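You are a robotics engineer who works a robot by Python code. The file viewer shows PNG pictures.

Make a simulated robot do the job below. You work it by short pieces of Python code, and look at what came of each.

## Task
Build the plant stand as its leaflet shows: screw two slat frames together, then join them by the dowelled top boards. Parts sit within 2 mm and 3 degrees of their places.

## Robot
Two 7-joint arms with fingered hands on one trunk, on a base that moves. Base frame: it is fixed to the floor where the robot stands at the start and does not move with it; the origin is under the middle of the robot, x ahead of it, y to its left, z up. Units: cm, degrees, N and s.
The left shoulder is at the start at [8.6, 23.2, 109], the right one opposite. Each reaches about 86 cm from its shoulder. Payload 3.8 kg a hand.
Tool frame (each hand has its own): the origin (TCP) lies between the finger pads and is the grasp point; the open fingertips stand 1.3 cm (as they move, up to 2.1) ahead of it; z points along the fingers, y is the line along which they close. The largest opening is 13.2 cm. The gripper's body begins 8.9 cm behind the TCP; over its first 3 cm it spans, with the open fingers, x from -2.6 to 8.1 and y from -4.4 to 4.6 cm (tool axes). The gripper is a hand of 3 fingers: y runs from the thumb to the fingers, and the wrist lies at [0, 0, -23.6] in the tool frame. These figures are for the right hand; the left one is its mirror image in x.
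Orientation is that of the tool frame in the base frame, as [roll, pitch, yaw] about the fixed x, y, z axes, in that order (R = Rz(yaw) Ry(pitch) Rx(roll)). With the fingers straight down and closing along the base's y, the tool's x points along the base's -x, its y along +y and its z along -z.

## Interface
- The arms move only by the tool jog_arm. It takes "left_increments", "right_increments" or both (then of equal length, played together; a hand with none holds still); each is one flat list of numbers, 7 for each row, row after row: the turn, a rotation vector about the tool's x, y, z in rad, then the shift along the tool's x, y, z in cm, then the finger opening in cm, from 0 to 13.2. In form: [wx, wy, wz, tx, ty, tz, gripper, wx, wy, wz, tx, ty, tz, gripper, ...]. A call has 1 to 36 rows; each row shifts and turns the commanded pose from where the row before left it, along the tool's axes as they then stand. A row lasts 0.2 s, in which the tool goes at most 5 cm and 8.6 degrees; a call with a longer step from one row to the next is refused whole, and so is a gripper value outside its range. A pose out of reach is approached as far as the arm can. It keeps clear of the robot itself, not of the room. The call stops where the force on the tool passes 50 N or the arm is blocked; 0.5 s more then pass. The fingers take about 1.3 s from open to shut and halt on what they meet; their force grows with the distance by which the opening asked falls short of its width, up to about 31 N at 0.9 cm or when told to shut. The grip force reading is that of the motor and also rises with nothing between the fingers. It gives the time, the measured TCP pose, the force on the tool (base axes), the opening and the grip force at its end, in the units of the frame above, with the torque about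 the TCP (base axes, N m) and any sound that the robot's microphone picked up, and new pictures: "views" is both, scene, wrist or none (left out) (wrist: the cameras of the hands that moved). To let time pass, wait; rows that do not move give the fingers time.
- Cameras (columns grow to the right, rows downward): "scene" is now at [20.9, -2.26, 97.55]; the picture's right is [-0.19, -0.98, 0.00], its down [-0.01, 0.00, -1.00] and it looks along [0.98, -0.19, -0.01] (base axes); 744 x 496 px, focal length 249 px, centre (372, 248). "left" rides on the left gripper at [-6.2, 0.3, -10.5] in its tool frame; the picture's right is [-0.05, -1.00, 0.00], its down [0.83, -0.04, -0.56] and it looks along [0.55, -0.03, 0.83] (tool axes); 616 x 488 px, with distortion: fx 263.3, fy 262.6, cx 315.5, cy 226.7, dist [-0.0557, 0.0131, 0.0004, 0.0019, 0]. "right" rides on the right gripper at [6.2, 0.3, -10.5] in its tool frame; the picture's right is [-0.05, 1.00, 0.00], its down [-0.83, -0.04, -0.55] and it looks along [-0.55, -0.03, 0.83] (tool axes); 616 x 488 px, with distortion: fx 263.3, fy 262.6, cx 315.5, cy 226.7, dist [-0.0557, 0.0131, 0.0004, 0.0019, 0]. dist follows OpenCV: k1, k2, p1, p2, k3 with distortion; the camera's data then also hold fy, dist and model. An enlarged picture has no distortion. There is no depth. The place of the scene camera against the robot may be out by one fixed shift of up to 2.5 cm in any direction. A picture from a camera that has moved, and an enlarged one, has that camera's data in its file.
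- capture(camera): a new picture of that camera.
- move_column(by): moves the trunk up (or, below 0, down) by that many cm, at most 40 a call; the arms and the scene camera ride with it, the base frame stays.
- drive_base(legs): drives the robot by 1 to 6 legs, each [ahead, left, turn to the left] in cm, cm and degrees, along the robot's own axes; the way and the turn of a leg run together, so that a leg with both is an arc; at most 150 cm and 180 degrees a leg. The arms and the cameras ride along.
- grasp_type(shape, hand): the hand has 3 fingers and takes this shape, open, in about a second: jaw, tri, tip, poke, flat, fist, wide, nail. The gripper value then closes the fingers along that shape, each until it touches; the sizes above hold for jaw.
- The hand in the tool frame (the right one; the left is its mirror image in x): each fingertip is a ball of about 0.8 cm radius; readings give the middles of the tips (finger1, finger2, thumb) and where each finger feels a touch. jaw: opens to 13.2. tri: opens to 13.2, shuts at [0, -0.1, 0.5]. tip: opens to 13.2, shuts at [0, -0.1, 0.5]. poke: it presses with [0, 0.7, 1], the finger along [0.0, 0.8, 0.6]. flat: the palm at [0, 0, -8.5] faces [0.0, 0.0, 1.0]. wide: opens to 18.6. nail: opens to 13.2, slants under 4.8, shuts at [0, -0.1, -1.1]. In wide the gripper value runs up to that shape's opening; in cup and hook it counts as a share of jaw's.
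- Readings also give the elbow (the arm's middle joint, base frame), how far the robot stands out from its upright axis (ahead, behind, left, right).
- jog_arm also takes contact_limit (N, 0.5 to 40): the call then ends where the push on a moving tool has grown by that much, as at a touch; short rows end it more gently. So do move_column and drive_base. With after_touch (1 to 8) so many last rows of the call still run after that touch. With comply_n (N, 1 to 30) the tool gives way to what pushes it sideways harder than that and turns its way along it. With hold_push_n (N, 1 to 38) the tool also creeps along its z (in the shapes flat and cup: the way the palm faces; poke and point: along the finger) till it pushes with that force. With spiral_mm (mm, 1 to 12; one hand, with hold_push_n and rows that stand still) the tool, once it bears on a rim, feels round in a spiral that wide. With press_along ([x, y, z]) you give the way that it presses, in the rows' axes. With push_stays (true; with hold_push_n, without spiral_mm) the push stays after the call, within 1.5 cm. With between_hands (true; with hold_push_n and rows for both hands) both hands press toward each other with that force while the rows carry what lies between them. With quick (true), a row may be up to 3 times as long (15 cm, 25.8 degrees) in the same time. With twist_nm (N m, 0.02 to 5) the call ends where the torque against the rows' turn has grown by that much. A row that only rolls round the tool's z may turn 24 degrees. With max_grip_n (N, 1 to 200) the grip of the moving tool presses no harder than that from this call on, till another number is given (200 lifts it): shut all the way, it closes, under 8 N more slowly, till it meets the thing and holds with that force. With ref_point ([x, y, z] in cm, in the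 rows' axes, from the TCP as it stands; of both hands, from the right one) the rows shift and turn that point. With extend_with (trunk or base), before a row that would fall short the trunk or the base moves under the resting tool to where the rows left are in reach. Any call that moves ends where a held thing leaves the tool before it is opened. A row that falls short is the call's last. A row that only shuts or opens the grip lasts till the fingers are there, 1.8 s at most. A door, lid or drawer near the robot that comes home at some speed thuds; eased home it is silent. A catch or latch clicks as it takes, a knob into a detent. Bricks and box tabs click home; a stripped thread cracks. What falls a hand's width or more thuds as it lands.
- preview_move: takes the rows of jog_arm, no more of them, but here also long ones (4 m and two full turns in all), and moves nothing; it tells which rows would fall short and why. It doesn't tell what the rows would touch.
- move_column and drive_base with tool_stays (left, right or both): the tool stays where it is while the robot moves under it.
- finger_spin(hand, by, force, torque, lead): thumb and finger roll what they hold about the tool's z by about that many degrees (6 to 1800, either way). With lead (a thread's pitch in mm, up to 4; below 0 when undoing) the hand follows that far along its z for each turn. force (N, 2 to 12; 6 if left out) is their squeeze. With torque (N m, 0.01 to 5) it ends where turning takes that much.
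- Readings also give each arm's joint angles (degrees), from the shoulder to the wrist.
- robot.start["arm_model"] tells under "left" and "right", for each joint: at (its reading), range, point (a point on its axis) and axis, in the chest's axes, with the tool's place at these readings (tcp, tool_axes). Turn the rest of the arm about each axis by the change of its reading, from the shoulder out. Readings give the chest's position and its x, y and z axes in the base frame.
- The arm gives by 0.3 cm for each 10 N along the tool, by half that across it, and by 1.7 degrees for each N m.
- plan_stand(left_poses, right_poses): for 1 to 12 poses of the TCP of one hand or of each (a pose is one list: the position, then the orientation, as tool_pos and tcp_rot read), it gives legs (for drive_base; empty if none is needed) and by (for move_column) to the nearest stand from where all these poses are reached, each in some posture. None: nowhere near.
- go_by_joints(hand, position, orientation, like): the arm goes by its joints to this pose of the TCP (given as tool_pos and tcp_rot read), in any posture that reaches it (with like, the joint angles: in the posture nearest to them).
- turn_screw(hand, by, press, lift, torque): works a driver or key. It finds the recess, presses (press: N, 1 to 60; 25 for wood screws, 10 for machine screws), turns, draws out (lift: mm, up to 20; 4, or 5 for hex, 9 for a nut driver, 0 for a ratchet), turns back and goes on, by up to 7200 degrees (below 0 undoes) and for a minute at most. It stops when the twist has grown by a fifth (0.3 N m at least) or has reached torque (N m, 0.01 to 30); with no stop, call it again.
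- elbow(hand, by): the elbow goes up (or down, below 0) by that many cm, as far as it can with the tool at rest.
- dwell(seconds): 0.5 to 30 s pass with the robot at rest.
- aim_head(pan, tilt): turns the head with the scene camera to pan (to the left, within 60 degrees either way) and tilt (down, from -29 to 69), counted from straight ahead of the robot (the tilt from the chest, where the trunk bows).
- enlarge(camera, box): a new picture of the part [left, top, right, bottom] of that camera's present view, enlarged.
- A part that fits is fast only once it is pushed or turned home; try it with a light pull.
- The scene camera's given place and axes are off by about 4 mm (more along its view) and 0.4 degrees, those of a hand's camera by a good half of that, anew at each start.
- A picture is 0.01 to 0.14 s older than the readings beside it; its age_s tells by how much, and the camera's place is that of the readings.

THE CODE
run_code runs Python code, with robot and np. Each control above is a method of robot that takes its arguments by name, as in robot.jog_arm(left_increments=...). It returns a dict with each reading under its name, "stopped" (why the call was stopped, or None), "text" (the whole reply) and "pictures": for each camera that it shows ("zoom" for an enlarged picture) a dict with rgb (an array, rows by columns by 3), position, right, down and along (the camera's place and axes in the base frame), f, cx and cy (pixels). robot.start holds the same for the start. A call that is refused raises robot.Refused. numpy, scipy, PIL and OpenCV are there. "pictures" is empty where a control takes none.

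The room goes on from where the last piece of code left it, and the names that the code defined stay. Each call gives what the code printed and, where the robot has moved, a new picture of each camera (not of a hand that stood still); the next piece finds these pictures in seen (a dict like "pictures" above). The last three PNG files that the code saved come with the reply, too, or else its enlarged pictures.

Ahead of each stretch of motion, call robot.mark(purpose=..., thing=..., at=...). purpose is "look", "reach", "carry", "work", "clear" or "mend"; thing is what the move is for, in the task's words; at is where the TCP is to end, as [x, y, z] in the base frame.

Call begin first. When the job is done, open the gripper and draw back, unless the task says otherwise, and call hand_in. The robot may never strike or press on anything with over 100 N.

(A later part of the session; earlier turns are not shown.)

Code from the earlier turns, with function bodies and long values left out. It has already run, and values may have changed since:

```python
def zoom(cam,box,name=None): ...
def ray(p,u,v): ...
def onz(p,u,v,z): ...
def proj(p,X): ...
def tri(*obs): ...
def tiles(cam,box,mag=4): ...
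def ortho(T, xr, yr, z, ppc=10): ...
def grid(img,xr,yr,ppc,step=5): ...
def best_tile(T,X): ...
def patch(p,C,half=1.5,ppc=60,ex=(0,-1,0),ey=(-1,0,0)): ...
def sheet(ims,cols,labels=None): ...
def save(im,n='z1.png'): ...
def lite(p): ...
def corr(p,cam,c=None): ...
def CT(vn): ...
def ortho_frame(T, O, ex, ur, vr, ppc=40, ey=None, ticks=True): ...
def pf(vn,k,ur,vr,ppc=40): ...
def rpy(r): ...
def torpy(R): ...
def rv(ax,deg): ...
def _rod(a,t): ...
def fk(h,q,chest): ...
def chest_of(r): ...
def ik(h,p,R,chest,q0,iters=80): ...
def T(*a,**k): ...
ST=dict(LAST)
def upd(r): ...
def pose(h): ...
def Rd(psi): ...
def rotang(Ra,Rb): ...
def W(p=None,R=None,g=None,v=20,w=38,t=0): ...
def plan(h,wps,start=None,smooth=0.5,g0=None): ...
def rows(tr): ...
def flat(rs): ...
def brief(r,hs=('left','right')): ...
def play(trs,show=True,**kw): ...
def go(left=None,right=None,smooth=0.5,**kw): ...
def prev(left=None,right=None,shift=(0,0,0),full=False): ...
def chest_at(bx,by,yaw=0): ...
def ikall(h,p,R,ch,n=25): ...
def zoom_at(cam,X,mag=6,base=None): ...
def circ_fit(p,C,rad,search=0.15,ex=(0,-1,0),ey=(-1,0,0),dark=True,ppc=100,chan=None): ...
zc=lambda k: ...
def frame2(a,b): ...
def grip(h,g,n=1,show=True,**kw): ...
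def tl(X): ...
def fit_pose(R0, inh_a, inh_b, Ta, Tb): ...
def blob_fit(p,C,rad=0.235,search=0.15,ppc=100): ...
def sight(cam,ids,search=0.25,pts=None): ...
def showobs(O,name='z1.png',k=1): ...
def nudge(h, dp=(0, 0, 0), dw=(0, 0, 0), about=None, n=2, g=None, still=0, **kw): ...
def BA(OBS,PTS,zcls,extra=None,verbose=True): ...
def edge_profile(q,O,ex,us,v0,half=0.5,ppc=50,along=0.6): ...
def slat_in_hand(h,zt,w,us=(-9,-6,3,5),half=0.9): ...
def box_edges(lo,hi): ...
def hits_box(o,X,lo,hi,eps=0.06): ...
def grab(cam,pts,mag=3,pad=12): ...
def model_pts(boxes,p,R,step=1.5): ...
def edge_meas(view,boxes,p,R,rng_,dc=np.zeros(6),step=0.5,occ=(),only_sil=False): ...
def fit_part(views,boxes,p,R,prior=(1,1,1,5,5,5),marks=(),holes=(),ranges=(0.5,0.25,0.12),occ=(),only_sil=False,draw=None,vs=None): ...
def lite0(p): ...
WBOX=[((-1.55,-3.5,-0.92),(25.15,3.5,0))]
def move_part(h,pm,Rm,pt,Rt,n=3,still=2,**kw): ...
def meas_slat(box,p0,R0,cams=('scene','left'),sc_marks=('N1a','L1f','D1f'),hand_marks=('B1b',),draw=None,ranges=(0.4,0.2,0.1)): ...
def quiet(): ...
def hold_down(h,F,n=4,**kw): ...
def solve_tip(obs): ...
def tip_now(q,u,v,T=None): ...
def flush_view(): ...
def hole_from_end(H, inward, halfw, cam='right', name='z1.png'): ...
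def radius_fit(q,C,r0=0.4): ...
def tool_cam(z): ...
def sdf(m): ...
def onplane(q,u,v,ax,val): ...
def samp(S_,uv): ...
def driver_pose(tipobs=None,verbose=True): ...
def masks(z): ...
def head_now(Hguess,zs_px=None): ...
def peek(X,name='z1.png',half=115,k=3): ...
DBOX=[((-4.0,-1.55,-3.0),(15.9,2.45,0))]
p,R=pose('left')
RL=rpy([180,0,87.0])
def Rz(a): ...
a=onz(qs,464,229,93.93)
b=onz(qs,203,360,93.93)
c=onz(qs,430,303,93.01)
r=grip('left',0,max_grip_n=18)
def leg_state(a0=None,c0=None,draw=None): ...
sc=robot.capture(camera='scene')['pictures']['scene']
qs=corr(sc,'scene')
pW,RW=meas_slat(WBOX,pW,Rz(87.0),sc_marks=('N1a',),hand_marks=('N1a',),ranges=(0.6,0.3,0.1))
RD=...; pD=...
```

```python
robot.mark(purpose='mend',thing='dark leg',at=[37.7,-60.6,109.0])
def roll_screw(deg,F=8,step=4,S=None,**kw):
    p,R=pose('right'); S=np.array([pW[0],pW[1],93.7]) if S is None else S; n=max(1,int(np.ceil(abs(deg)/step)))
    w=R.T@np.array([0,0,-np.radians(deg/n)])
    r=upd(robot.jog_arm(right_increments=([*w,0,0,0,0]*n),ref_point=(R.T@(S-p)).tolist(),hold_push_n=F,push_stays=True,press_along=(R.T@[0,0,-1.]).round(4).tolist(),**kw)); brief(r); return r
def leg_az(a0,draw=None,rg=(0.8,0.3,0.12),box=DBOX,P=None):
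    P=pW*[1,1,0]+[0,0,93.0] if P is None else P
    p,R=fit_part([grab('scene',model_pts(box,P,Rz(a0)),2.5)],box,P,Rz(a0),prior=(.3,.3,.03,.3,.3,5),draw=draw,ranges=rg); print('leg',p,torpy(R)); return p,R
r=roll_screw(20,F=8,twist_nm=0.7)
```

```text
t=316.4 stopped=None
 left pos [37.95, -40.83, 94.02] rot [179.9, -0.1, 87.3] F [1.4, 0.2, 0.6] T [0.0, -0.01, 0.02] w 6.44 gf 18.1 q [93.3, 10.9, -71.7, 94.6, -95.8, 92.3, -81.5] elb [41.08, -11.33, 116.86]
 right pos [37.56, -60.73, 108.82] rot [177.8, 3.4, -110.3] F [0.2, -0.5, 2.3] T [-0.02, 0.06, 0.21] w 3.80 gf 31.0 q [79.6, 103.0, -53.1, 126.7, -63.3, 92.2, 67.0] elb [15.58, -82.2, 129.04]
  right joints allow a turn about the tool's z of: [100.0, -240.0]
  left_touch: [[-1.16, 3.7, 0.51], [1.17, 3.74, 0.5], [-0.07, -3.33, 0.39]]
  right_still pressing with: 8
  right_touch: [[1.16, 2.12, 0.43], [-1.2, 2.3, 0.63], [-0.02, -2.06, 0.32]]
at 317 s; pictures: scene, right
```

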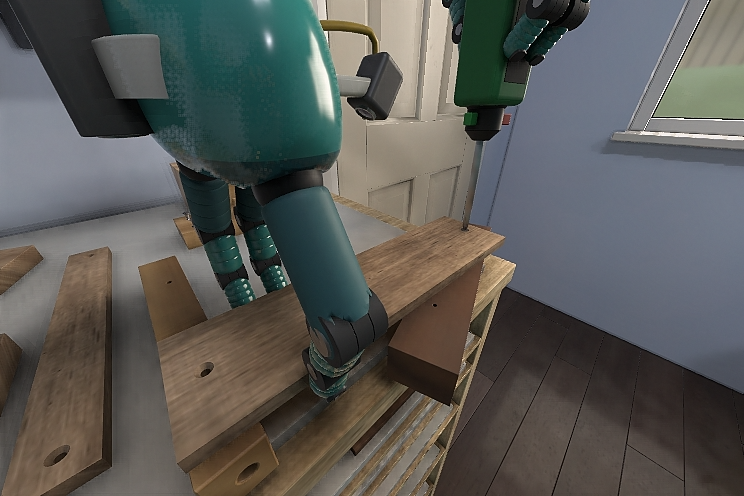

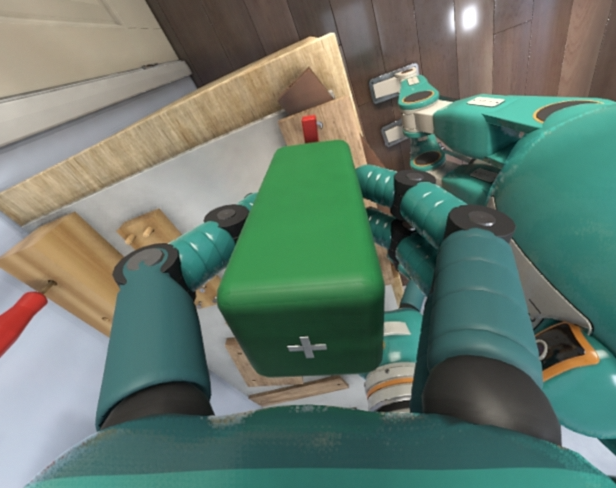

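```python
q=peek([36.95,-60.1,94.0],half=120,k=3)
p,R=pose('right'); tip,ax=driver_pose(); print('tip world',p+R@tip,'axis',R@ax)
z=zoom('scene',[430,60,560,150],'z2.png')
z=zoom('right',[250,80,370,175],'z3.png')
```

```text
driver shift [ 0.07  0.08 -0.47 -1.81  2.38 -3.57] tip [ 0.51  0.22 15.18] axis deg [2.62 0.89] rms 0.76
tip world [ 36.94 -60.08  93.66] axis [-0.05  0.03 -1.  ]
at 317 s; pictures: z1.png, z2.png, z3.png
```

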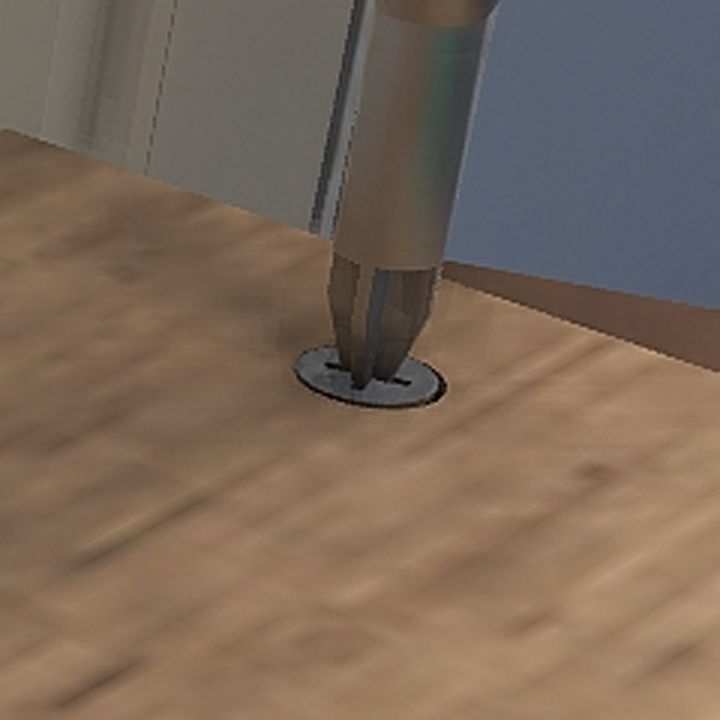

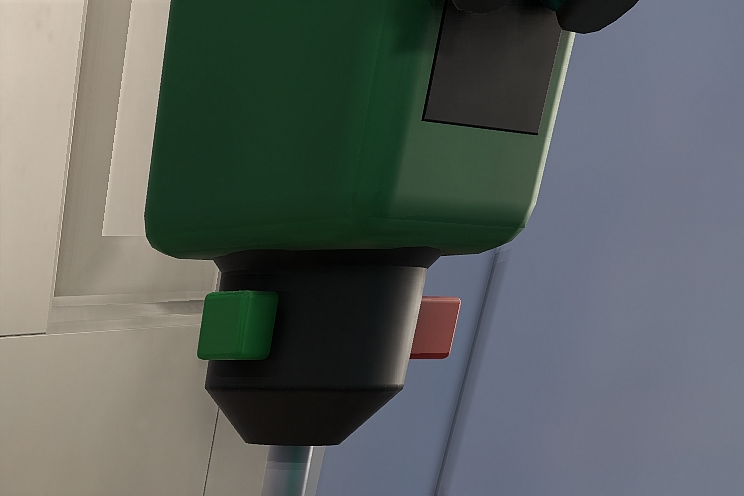

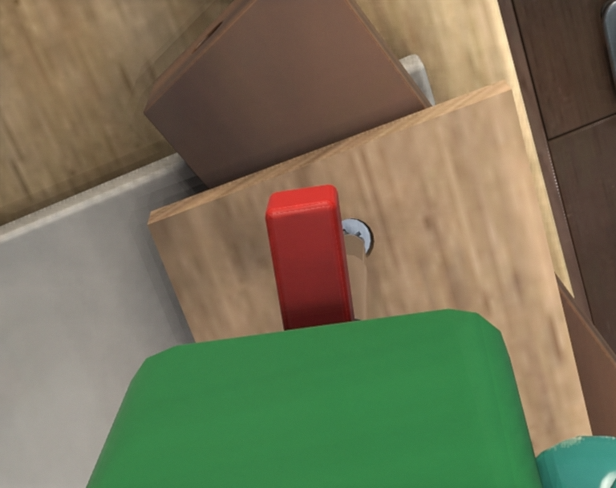

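```python
robot.mark(purpose='mend',thing='dark leg',at=[36.05,-47.8,93.4])
pr,Rr=pose('right'); p,R=pose('left')
RP=rv([0.115,-0.993,0],4.5)@rpy([180,0,96.6]); print(RP[:,1],RP[:,2])
r=go(right=[W(pr+[0,0,2.0],None,0,v=5)],left=[W(None,None,0,t=0.5),W(p+[0,0,0.3],None,9.5,t=0.5),W([37.2,-43,96.0],None,13.2,v=8),W([36.0,-47.8,95.6],RP,13.2,v=10),W([36.0,-47.8,93.4],RP,13.2,v=5)],smooth=0.3)
print(r['right_force'],r['right_wrist_torque'])
```

```text
[0.99 0.11 0.08] [ 0.08  0.01 -1.  ]
t=319.9 stopped=None
 left pos [36.03, -47.92, 93.25] rot [175.0, 0.1, 96.2] F [1.7, 0.0, 0.4] T [0.0, 0.01, -0.03] w 13.10 gf 0.0 q [98.4, -2.0, -73.8, 83.3, -99.0, 90.9, -69.8] elb [38.31, -18.92, 117.48]
 right pos [37.66, -60.99, 110.53] rot [177.8, 3.7, -110.6] F [-0.4, -0.2, -3.5] T [-0.02, -0.03, 0.0] w 3.80 gf 30.7 q [81.0, 103.1, -51.6, 125.3, -61.4, 94.4, 67.0] elb [15.35, -81.99, 129.24]
  left joints allow a turn about the tool's z of: [100.0, -250.0]
  right joints allow a turn about the tool's z of: [100.0, -240.0]
  right_touch: [[1.1, 2.18, 0.54], [-1.26, 2.19, 0.58], [-0.05, -2.09, 0.41]]
  left err [ 0.03 -0.12 -0.15] 0.65 deg
  right err [ 0.1  -0.26 -0.29] 0.42 deg
[-0.4, -0.2, -3.5] [-0.02, -0.03, 0.0]
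at 320 s; pictures: scene, right, left
```

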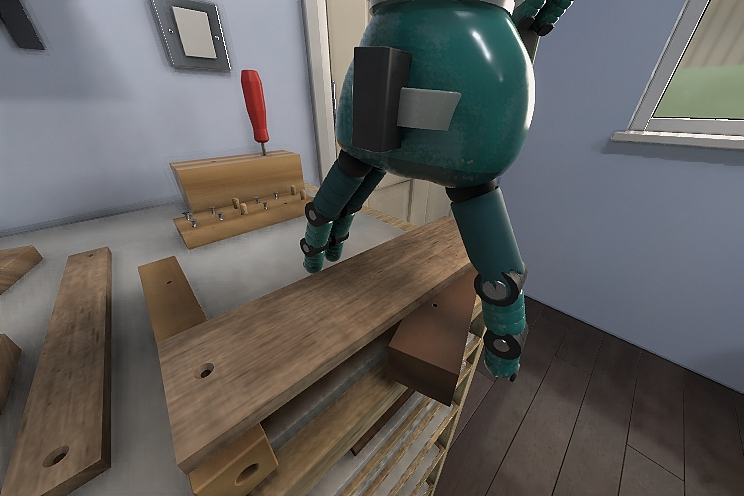

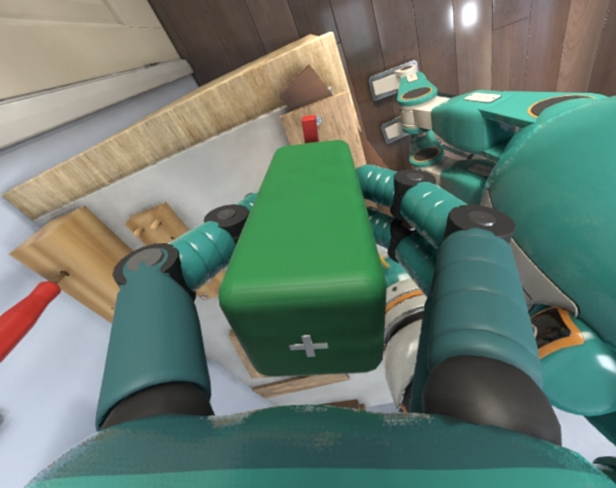

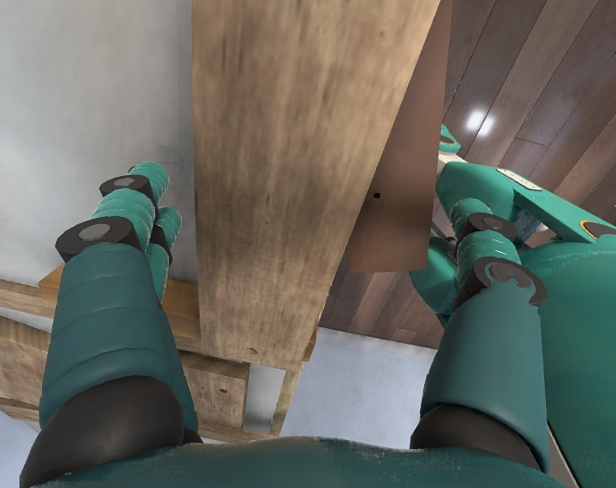

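```python
p,R=pose('left')
tr=[(p,R,13.2),(p+[0,0,.1],R,11.2),(p+[0.1,0,.1],R,10.4),(p+[0.5,0,.1],R,9.6),(p+[0.9,0,.1],R,8.8),(p+[1.2,0,.1],R,8.0),(p+[1.2,0,.1],R,7.2),(p+[1.2,0,.1],R,7.2),(p+[1.2,0,.1],R,7.2)]
r=play({'left':tr},max_grip_n=7)
print(r['left_fingertips'])
```

```text
t=326.7 stopped=None
 left pos [37.32, -47.88, 93.27] rot [175.1, 0.0, 96.0] F [0.2, 0.4, -1.2] T [-0.02, 0.02, 0.02] w 9.52 gf 6.9 q [98.6, -1.7, -73.7, 81.3, -98.8, 90.5, -72.0] elb [38.45, -18.37, 117.58]
  left joints allow a turn about the tool's z of: [100.0, -250.0]
  left_touch: [[-0.97, 4.65, 0.5], [1.28, 5.13, 0.5], [0.19, -5.28, 0.5]]
  right_touch: [[1.08, 2.11, 0.54], [-1.2, 2.17, 0.58], [0.05, -2.09, 0.29]]
  left err [ 0.09  0.04 -0.08] 0.25 deg
[[-1.22, 5.2, 0.57], [1.21, 5.68, 0.48], [0.02, -5.9, 0.38]]
at 327 s; pictures: scene, left
```

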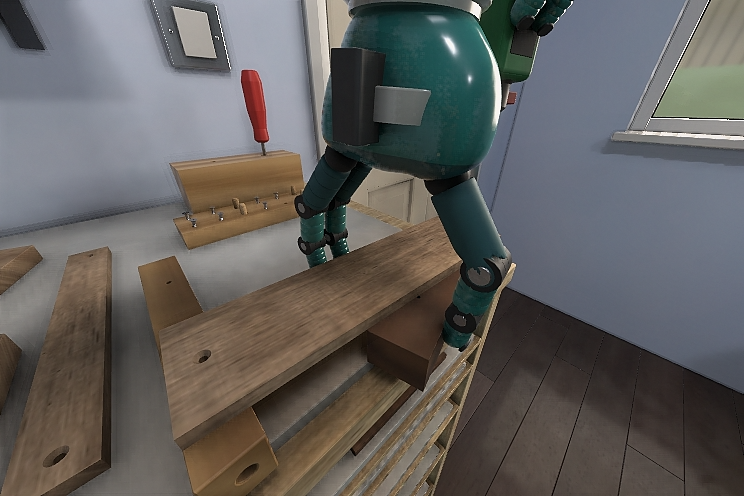

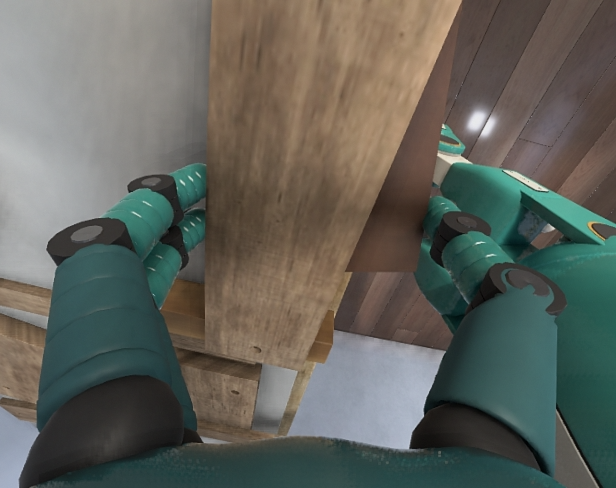

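```python
sc=robot.capture(camera='scene')['pictures']['scene']; qs=corr(sc,'scene')
pW2,RW2=meas_slat(WBOX,pW+[1.0,0,0.2],rv([0,1,0],-3)@Rz(87.5),sc_marks=('N1a',),hand_marks=('N1a',),ranges=(1.0,0.6,0.3,0.1),draw='z2.png')
P=pW2-0.92*RW2[:,2]
pD,RD=fit_part([grab('scene',model_pts(DBOX,P,RW2@Rz(18)),2.5)],DBOX,P,RW2@Rz(18),prior=(.02,.02,.05,1,1,5),occ=(),draw='z1.png',ranges=(0.8,0.3,0.12))
print(pW2,torpy(RW2),pD,torpy(RD),'rel',torpy(RW2.T@RD))
```

```text
fit n [125, 79] mad [0.005, 0.008] sd [0.04 0.09 0.04 0.08 0.22 0.08] view corr [[0.01, 0.01, -0.01, -0.0, -0.0, -0.01], [-0.12, -0.03, 0.0, -0.09, -0.12, 0.13]]
err a [-0.52 -0.45 -0.23] err b [ 0.19 -0.49 -0.2 ] rpy [-0.17 -0.21 85.79]
fit n [36] mad [0.047] sd [0.02 0.02 0.05 0.29 0.49 0.13] view corr [[0.0, -0.0, 0.0, 0.0, -0.0, -0.0]]
[ 37.43 -60.54  93.88] [-0.17 -0.21 85.79] [ 37.43 -60.53  92.93] [ -1.72   0.6  104.73] rel [-1.5   0.75 18.94]
at 333 s; pictures: z2.png, z1.png
```

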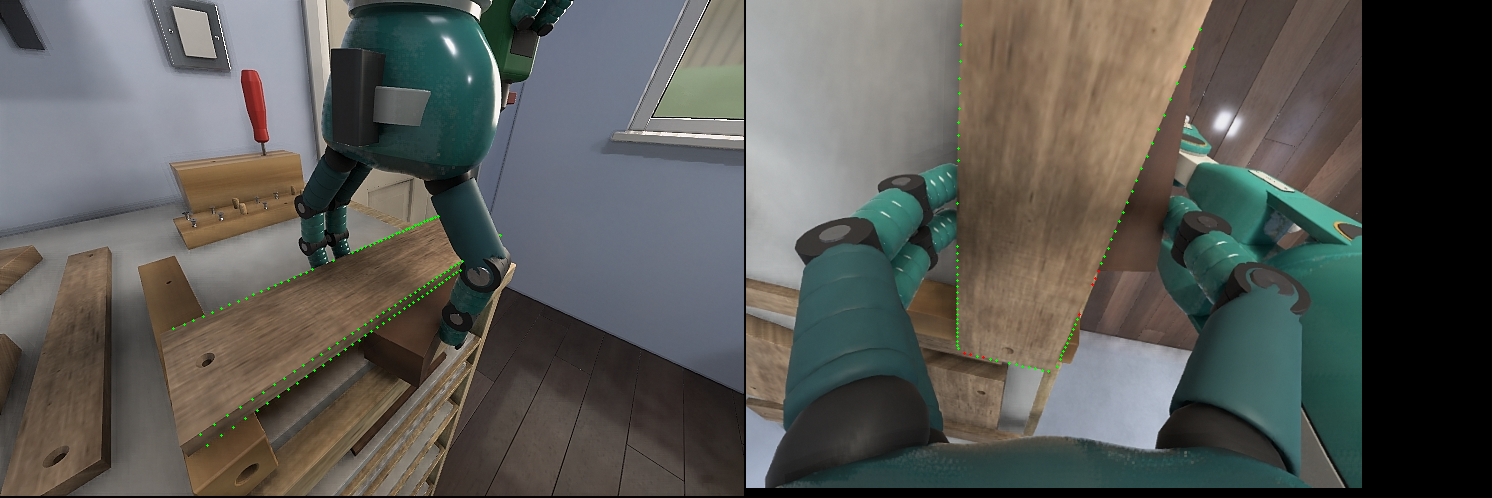

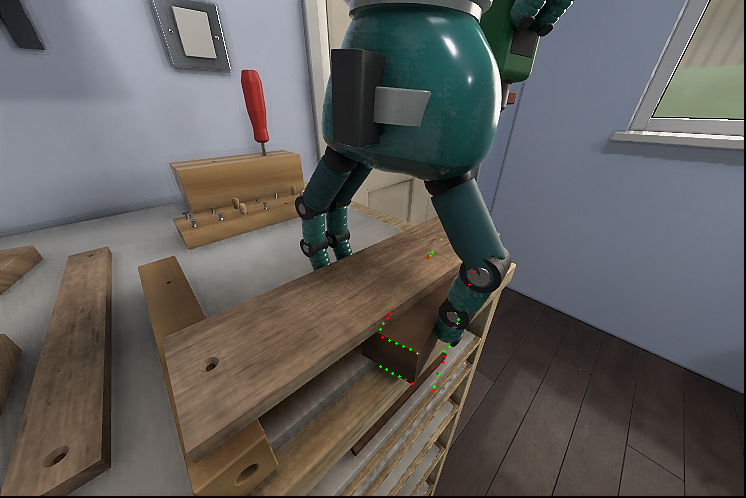

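```python
r=upd(robot.dwell(seconds=0.5)); brief(r,('left',)); print(r['left_fingertips'])
p,R=pose('left')
R2=rv([0,0,1],-6)@R
r=play({'left':plan('left',[W(p+[0.7,0,0],R2,7.0,t=1.2)],smooth=0.2)},max_grip_n=12)
print(r['left_fingertips'])
```

```text
t=335.3 stopped=None
 left pos [37.33, -47.88, 93.25] rot [175.1, 0.1, 96.1] F [0.5, 0.5, -1.5] T [-0.01, -0.05, 0.03] w 8.08 gf 7.3 q [98.6, -1.7, -73.8, 81.4, -98.9, 90.5, -71.9] elb [38.45, -18.37, 117.58]
  left_touch: [[-1.14, 3.99, 0.54], [1.18, 4.24, 0.49], [0.01, -4.6, 0.4]]
  right_touch: [[1.07, 2.11, 0.49], [-1.1, 2.21, 0.66], [0.1, -2.13, 0.3]]
[[-1.18, 4.61, 0.54], [1.17, 4.97, 0.51], [0.01, -5.14, 0.37]]
t=337.2 stopped=None
 left pos [37.95, -47.85, 93.48] rot [175.2, 0.0, 90.7] F [0.5, -1.0, -1.2] T [0.01, -0.01, -0.02] w 7.22 gf 0.1 q [98.7, -1.0, -73.9, 81.0, -98.7, 89.8, -78.4] elb [38.65, -18.18, 117.78]
  left joints allow a turn about the tool's z of: [90.0, -260.0]
  left_touch: [[-1.15, 3.51, 0.47], [1.2, 3.78, 0.53], [0.01, -3.92, 0.47]]
  right_touch: [[1.12, 2.07, 0.49], [-1.21, 2.19, 0.62], [-0.03, -2.03, 0.31]]
  left err [-0.08  0.03  0.23] 0.62 deg
[[-1.23, 4.18, 0.48], [1.25, 4.39, 0.63], [0.02, -4.67, 0.4]]
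at 337 s; pictures: scene, left
```

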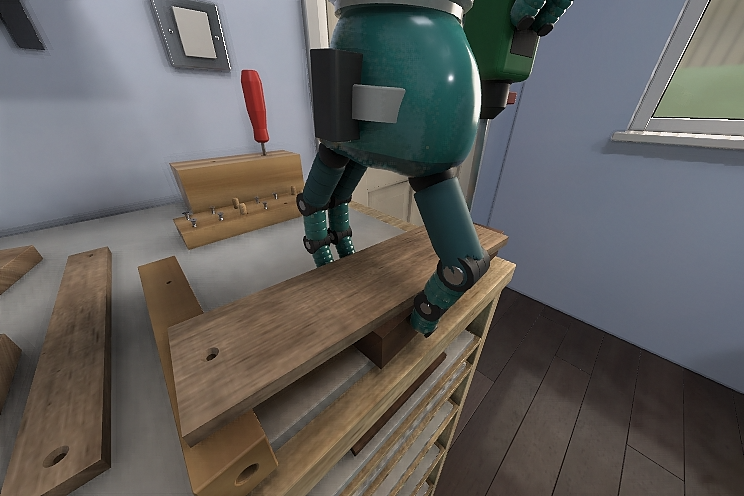

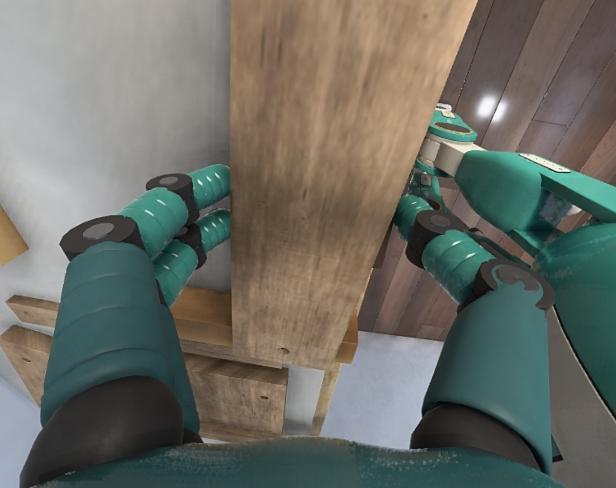

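```python
robot.mark(purpose='mend',thing='driver',at=[49.0,-46.7,105.3])
pr,Rr=pose('right'); p,R=pose('left')
RB1=rv([0,1,0],-20)@Rd(90); print(RB1[:,2],RB1@[-1.2,7.4,.5],RB1@[1.2,7.4,.5],RB1@[0,-7.5,.4])
wl=[W(p,None,10,t=0.5),W([37.4,-47.9,95.3],RB1,13.2,v=5,w=20)]
wr=[W([48.0,-60,110.0],Rd(220),0,v=14),W([49.0,-50,107.5],Rd(180),0,v=14),W([49.0,-46.7,106.2],Rd(180),0,v=8)]
prev(left=wl,right=wr)
r=go(left=wl,right=wr,smooth=0.4)
p,R=pose('right'); tip,ax=driver_pose(); print('tip world',p+R@tip,'axis',R@ax); quiet()
```

```text
[ 0.34 -0.   -0.94] [ 7.12 -1.2   2.06] [7.12 1.2  2.06] [-6.91  0.   -2.94]
every row is in reach
left fingertips at the last pose, as now bent (base frame): [[41.7, -49.1, 96.3], [41.8, -46.7, 96.3], [33.3, -47.9, 93.3]]
right fingertips at the last pose, as now bent (base frame): [[47.7, -44.0, 105.8], [50.1, -43.9, 105.8], [48.9, -49.2, 106.0]]
t=340.6 stopped=None
 left pos [37.53, -47.93, 95.25] rot [160.0, -0.1, 89.7] F [-0.1, 0.4, -0.2] T [-0.01, -0.02, 0.0] w 13.18 gf 0.0 q [104.4, -2.1, -77.0, 90.5, -108.0, 92.7, -67.0] elb [37.99, -19.62, 120.05]
 right pos [48.92, -46.63, 106.23] rot [-179.7, 0.0, -179.9] F [0.1, -0.1, -2.9] T [0.01, 0.01, -0.04] w 3.79 gf 30.4 q [92.8, 65.1, -63.9, 108.9, -77.7, 97.4, 155.5] elb [33.88, -71.91, 125.79]
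  left joints allow a turn about the tool's z of: [100.0, -250.0]
  right joints allow a turn about the tool's z of: [20.0, -330.0]
  right_touch: [[1.11, 2.05, 0.56], [-1.21, 2.16, 0.44], [0.0, -2.08, 0.33]]
  left err [ 0.13 -0.03 -0.05] 0.32 deg
  right err [-0.08  0.07  0.03] 0.32 deg
driver shift [ 0.05  0.07 -0.42 -1.25  2.26 -2.18] tip [ 0.46  0.06 15.23] axis deg [2.49 0.38] rms 0.63
tip world [ 48.46 -46.65  91.  ] axis [-0.04  0.   -1.  ]
at 341 s; pictures: scene, right, left, q.png
```

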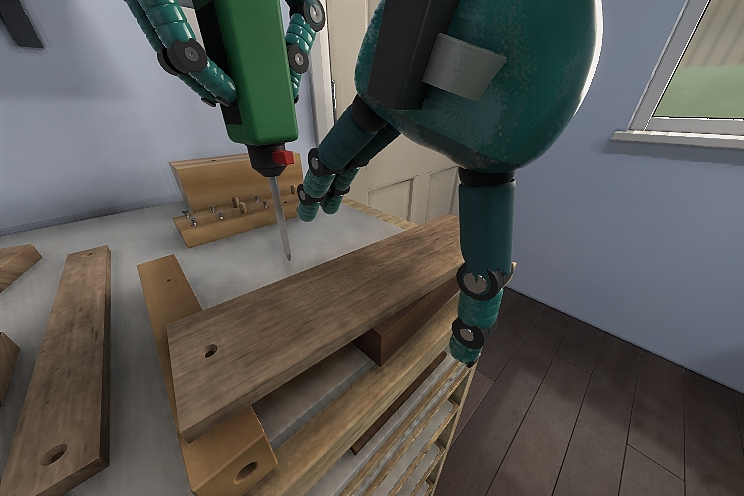

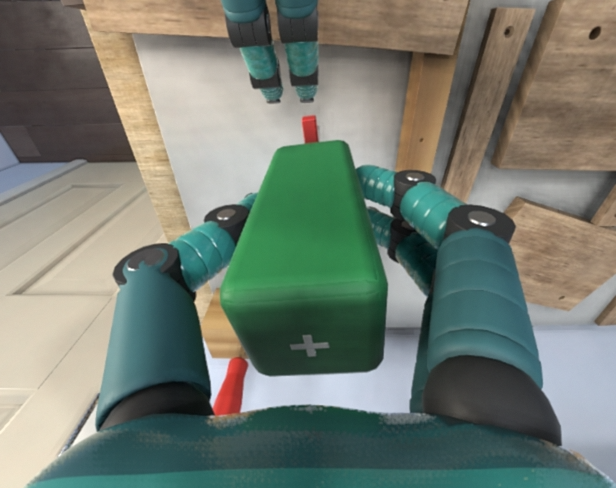

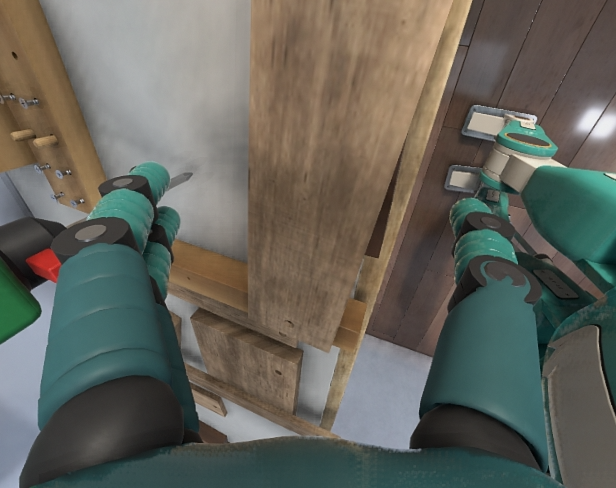

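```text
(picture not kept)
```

```python
zs=zoom('scene',[215,100,335,180],'z1.png'); zl=zoom('left',[0,200,120,295],'z2.png'); zr=zoom('right',[250,70,370,165],'z3.png')
```

```text
at 341 s; pictures: z1.png, z2.png, z3.png
```

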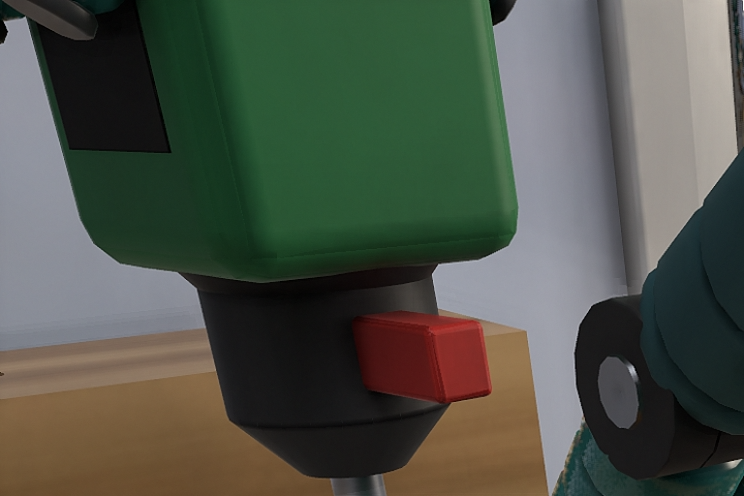

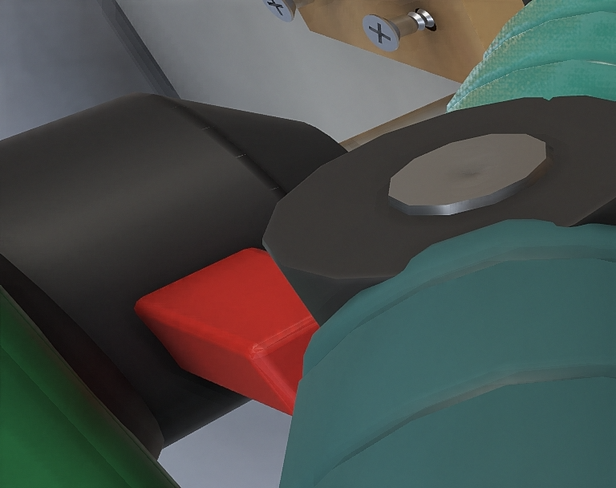

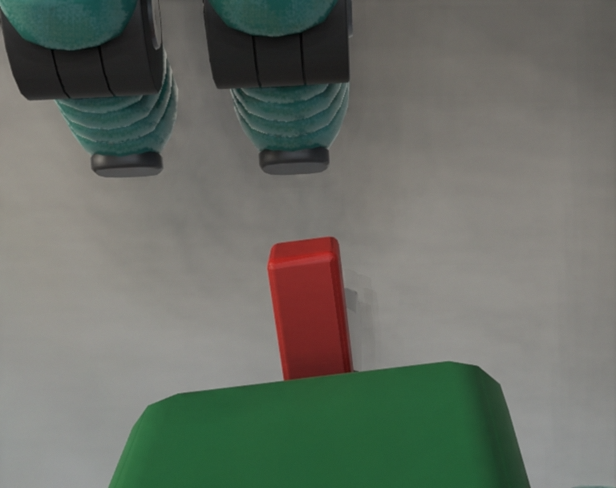

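```python
a=corr(zs,'scene'); b=corr(zr,'right')
c1=tri((a,432,329),(b,338,254)); c2=tri((a,478,321),(b,272,261)); print(c1,c2)
X=(c1[0]+c2[0])/2
o,d=ray(a,467,398); t=(X[0]-o[0])/d[0]; print('bottom',o+t*d)
zn=zoom('scene',[270,160,390,240],'z1.png'); 
print('tips', [pose('left')[0]+pose('left')[1]@np.array(t) for t in ST['left_fingertips']])
zt=zoom('scene',[230,220,350,300],'z2.png')
```

```text
(array([ 45.71, -46.23, 101.81]), [0.056, 0.056]) (array([ 45.77, -46.92, 101.81]), [0.013, 0.013])
bottom [ 45.74 -46.62 100.96]
tips [array([ 44.75, -49.16,  97.32]), array([ 44.68, -46.83,  97.16]), array([ 30.55, -47.9 ,  92.27])]
at 341 s; pictures: z1.png, z2.png
```

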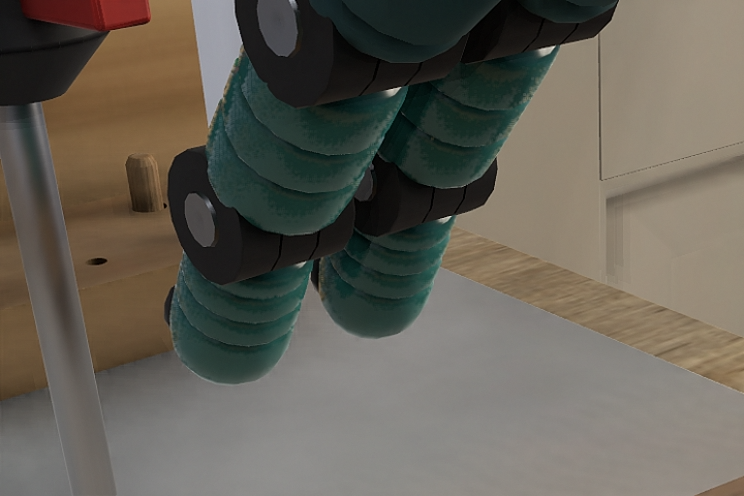

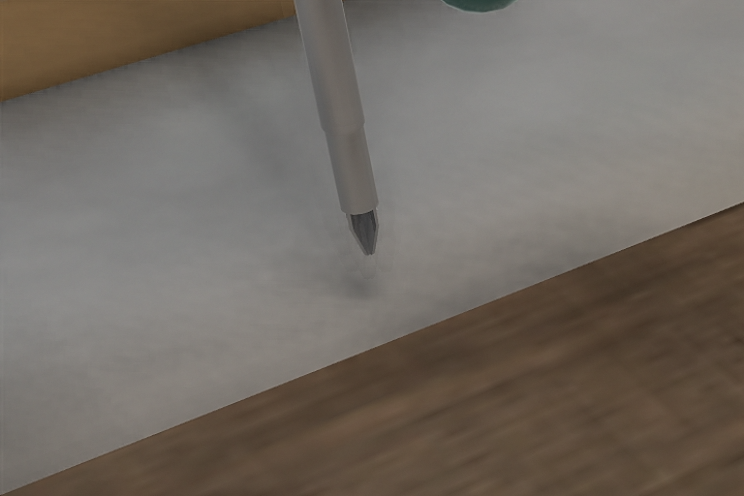

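```python
robot.mark(purpose='mend',thing='driver',at=[49.0,-46.7,103.4])
r=go(left=[W([37.2,-47.8,98.4],RB1,13.2,v=5)],right=[W([49.5,-46.65,105.6],Rd(180),0,v=3)],smooth=0.2,show=False)
r=nudge('right',(0,0,-0.7),n=3,contact_limit=2.5)
p0,R0=pose('right')
r=grip('right',0,max_grip_n=6)
r=nudge('right',(-0.46,0,-2.6),n=10,contact_limit=9)
print('slid',p0-pose('right')[0])
```

```text
t=343.1 stopped=stopped in row 3 (right hand): the force on the tool changed by as much as was asked; the commanded pose now lies on the row's line, as far along as the tool got
 right pos [49.69, -46.64, 105.14] rot [179.8, -0.3, -179.8] F [-0.1, 0.0, -1.9] T [0.0, 0.01, 0.0] w 3.79 gf 31.5 q [91.6, 64.6, -64.3, 107.5, -78.6, 96.5, 154.1] elb [34.41, -72.13, 124.85]
  right joints allow a turn about the tool's z of: [20.0, -320.0]
  stopped in row 3 (right hand): the force on the tool changed by as much as was asked; the commanded pose now lies on the row's line, as far along as the tool got
  right_touch: [[1.12, 2.1, 0.53], [-1.24, 2.19, 0.49], [-0.04, -2.07, 0.34]]
  right err [ 0.09 -0.05  0.35] 0.00 deg
t=343.9 stopped=None
 right pos [49.69, -46.68, 105.19] rot [179.9, -0.3, -179.8] F [0.2, -0.8, -2.0] T [-0.07, 0.01, 0.02] w 3.75 gf 9.0 q [91.6, 64.6, -64.3, 107.5, -78.6, 96.5, 154.1] elb [34.17, -72.09, 124.94]
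  right joints allow a turn about the tool's z of: [20.0, -320.0]
  right_touch: [[1.11, 1.96, 0.51], [-1.2, 2.25, 0.64], [0.03, -2.11, 0.44]]
  tips [[1.16, 2.61, 0.47], [-1.2, 2.72, 0.59], [-0.02, -2.73, 0.38]]
t=345.2 stopped=stopped in row 4 (right hand): the force on the tool changed by as much as was asked; the commanded pose now lies on the row's line, as far along as the tool got
 right pos [49.53, -46.64, 105.13] rot [179.8, -0.2, -179.8] F [0.1, 0.0, 0.6] T [0.02, -0.01, 0.05] w 3.75 gf 6.0 q [91.6, 64.6, -64.2, 107.7, -78.6, 96.5, 154.2] elb [34.04, -72.12, 124.84]
  right joints allow a turn about the tool's z of: [20.0, -320.0]
  stopped in row 4 (right hand): the force on the tool changed by as much as was asked; the commanded pose now lies on the row's line, as far along as the tool got
  right_touch: [[1.17, 1.92, 0.53], [-1.18, 2.06, 0.63], [0.05, -2.24, 0.48]]
  right err [0.3  0.04 2.54] 0.14 deg
slid [0.16 0.   0.01]
at 345 s; pictures: scene, right, left
```

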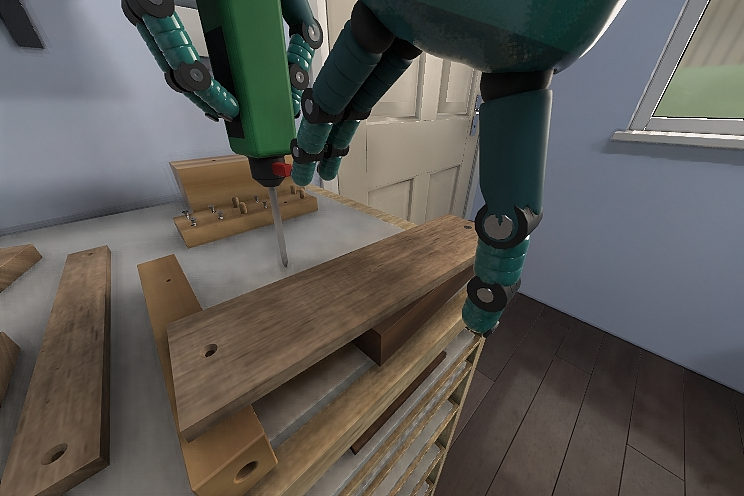

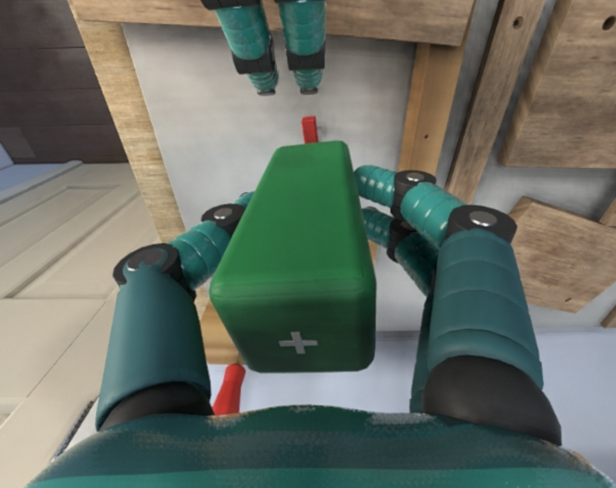

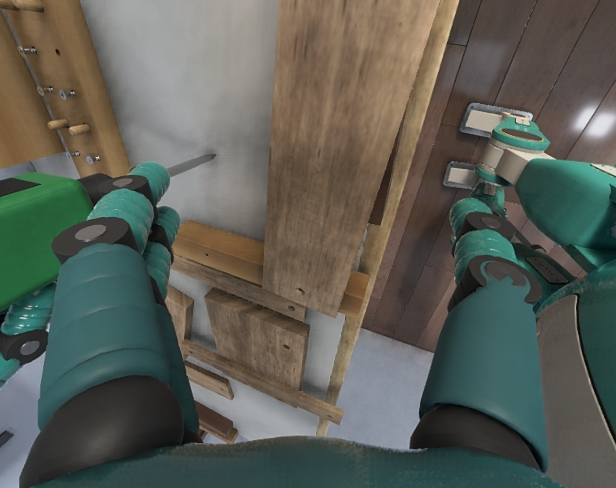

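```python
p0,R0=pose('right')
r=nudge('right',(-0.3,0,-2.6),n=10,contact_limit=8,max_grip_n=3)
print('slid',p0-pose('right')[0])
```

```text
t=346.6 stopped=stopped in row 4 (right hand): the force on the tool changed by as much as was asked; the commanded pose now lies on the row's line, as far along as the tool got
 right pos [49.39, -46.52, 105.22] rot [179.7, 0.1, -179.9] F [0.1, -0.2, 0.3] T [0.05, -0.02, 0.0] w 3.79 gf 3.3 q [91.5, 64.7, -64.1, 108.2, -78.8, 96.3, 154.6] elb [34.01, -72.04, 124.76]
  right joints allow a turn about the tool's z of: [20.0, -320.0]
  stopped in row 4 (right hand): the force on the tool changed by as much as was asked; the commanded pose now lies on the row's line, as far along as the tool got
  right_touch: [[1.16, 1.97, 0.66], [-1.16, 2.21, 0.57], [0.01, -2.04, 0.36]]
  right err [0.16 0.12 2.69] 0.33 deg
slid [ 0.14 -0.12 -0.09]
at 347 s; pictures: scene
```

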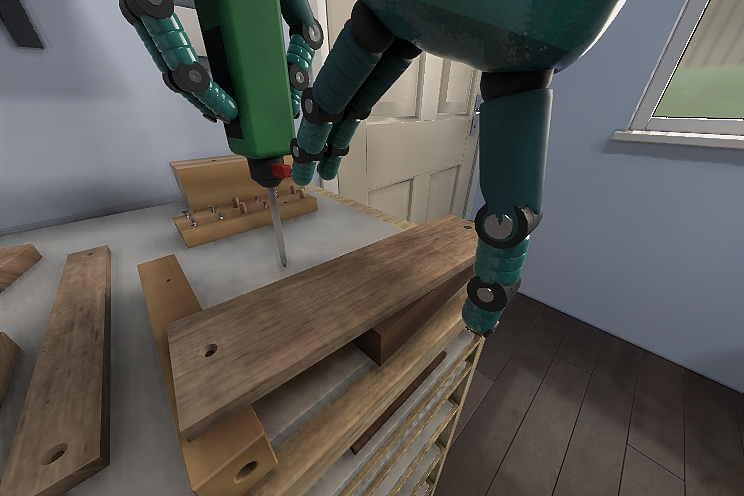

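```python
r=grip('right',0,max_grip_n=200)
r=hold_down('right',7,n=2)
p,R=pose('right'); tip,ax=driver_pose(); print('tip world',p+R@tip,'axis',R@ax)
zs=zoom('scene',[225,125,345,205],'z1.png'); zr=zoom('right',[250,70,370,165],'z3.png')
print('tips', [pose('left')[0]+pose('left')[1]@np.array(t) for t in ST['left_fingertips']])
```

```text
t=347.5 stopped=None
 right pos [49.34, -46.57, 105.19] rot [179.6, 0.0, -179.9] F [0.6, 0.2, -0.8] T [0.09, -0.02, 0.02] w 3.60 gf 31.1 q [91.4, 64.9, -64.1, 108.4, -78.7, 96.2, 154.6] elb [34.04, -72.3, 125.04]
  right joints allow a turn about the tool's z of: [20.0, -320.0]
  right_touch: [[1.08, 2.08, 0.56], [-1.25, 2.15, 0.52], [0.0, -2.06, 0.41]]
  tips [[1.2, 2.6, 0.51], [-1.09, 2.72, 0.54], [-0.02, -2.69, 0.43]]
t=348.1 stopped=None
 right pos [49.5, -46.45, 105.19] rot [179.6, 0.1, -180.0] F [-0.5, 0.0, 4.3] T [0.1, -0.02, 0.01] w 3.60 gf 30.9 q [91.3, 64.9, -64.1, 108.4, -78.9, 96.1, 154.6] elb [34.1, -72.46, 125.31]
  right joints allow a turn about the tool's z of: [20.0, -320.0]
  right_still pressing with: 7
  right_touch: [[1.14, 2.04, 0.52], [-1.3, 2.24, 0.59], [-0.03, -2.11, 0.36]]
driver shift [ 0.07  0.03 -0.47 -1.93  0.68 -1.58] tip [ 0.06  0.21 15.18] axis deg [0.93 1.09] rms 0.64
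tip world [ 49.47 -46.13  90.01] axis [-0.01  0.03 -1.  ]
tips [array([ 44.26, -48.91, 100.43]), array([ 44.19, -46.58, 100.26]), array([ 30.06, -47.67,  95.35])]
at 348 s; pictures: scene, z1.png, z3.png
```

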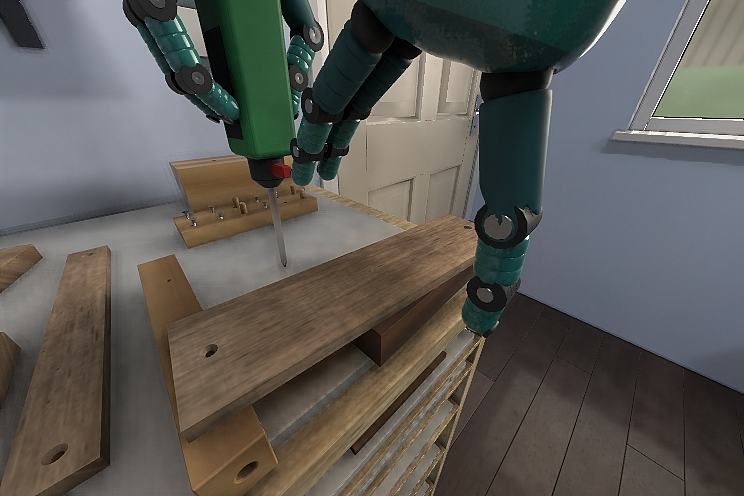

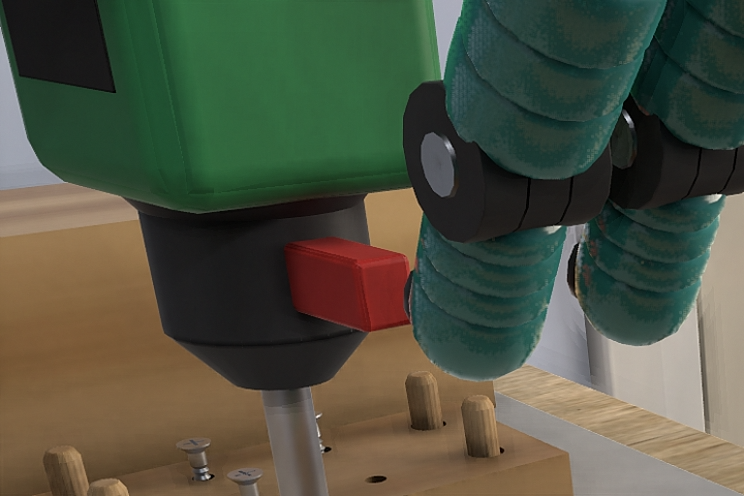

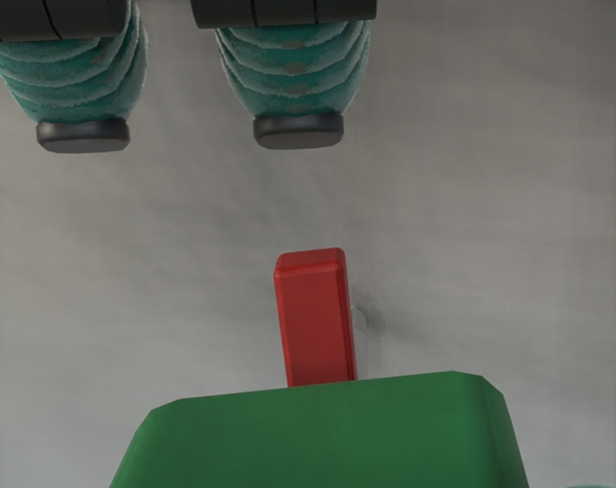

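```python
robot.mark(purpose='mend',thing='driver bar',at=[39.9,-47.55,98.4])
r=nudge('left',(2.7,0.12,0.08),n=8,contact_limit=6)
print(r['right_force'],r['right_wrist_torque'])
zs=zoom('scene',[225,125,345,205],'z1.png'); zr=zoom('right',[250,70,370,165],'z3.png')
```

```text
t=350.1 stopped=None
 left pos [39.58, -47.54, 98.39] rot [159.9, 0.1, 89.6] F [-3.1, -1.0, 0.0] T [0.02, -0.1, 0.02] w 13.16 gf 0.0 q [106.7, 0.7, -74.2, 88.9, -105.5, 93.6, -71.1] elb [38.6, -18.44, 121.89]
  left joints allow a turn about the tool's z of: [100.0, -250.0]
  heard: click, click
  left_touch: [-, [1.45, 8.0, 1.23], -]
  right_still pressing with: 7
  right_touch: [[1.06, 2.05, 0.55], [-1.23, 2.23, 0.59], [0.01, -2.15, 0.32]]
  left err [-0.16  0.03 -0.03] 0.28 deg
[3.1, 0.7, 3.7] [0.0, -0.12, -0.03]
at 350 s; pictures: scene, left, z1.png, z3.png
```

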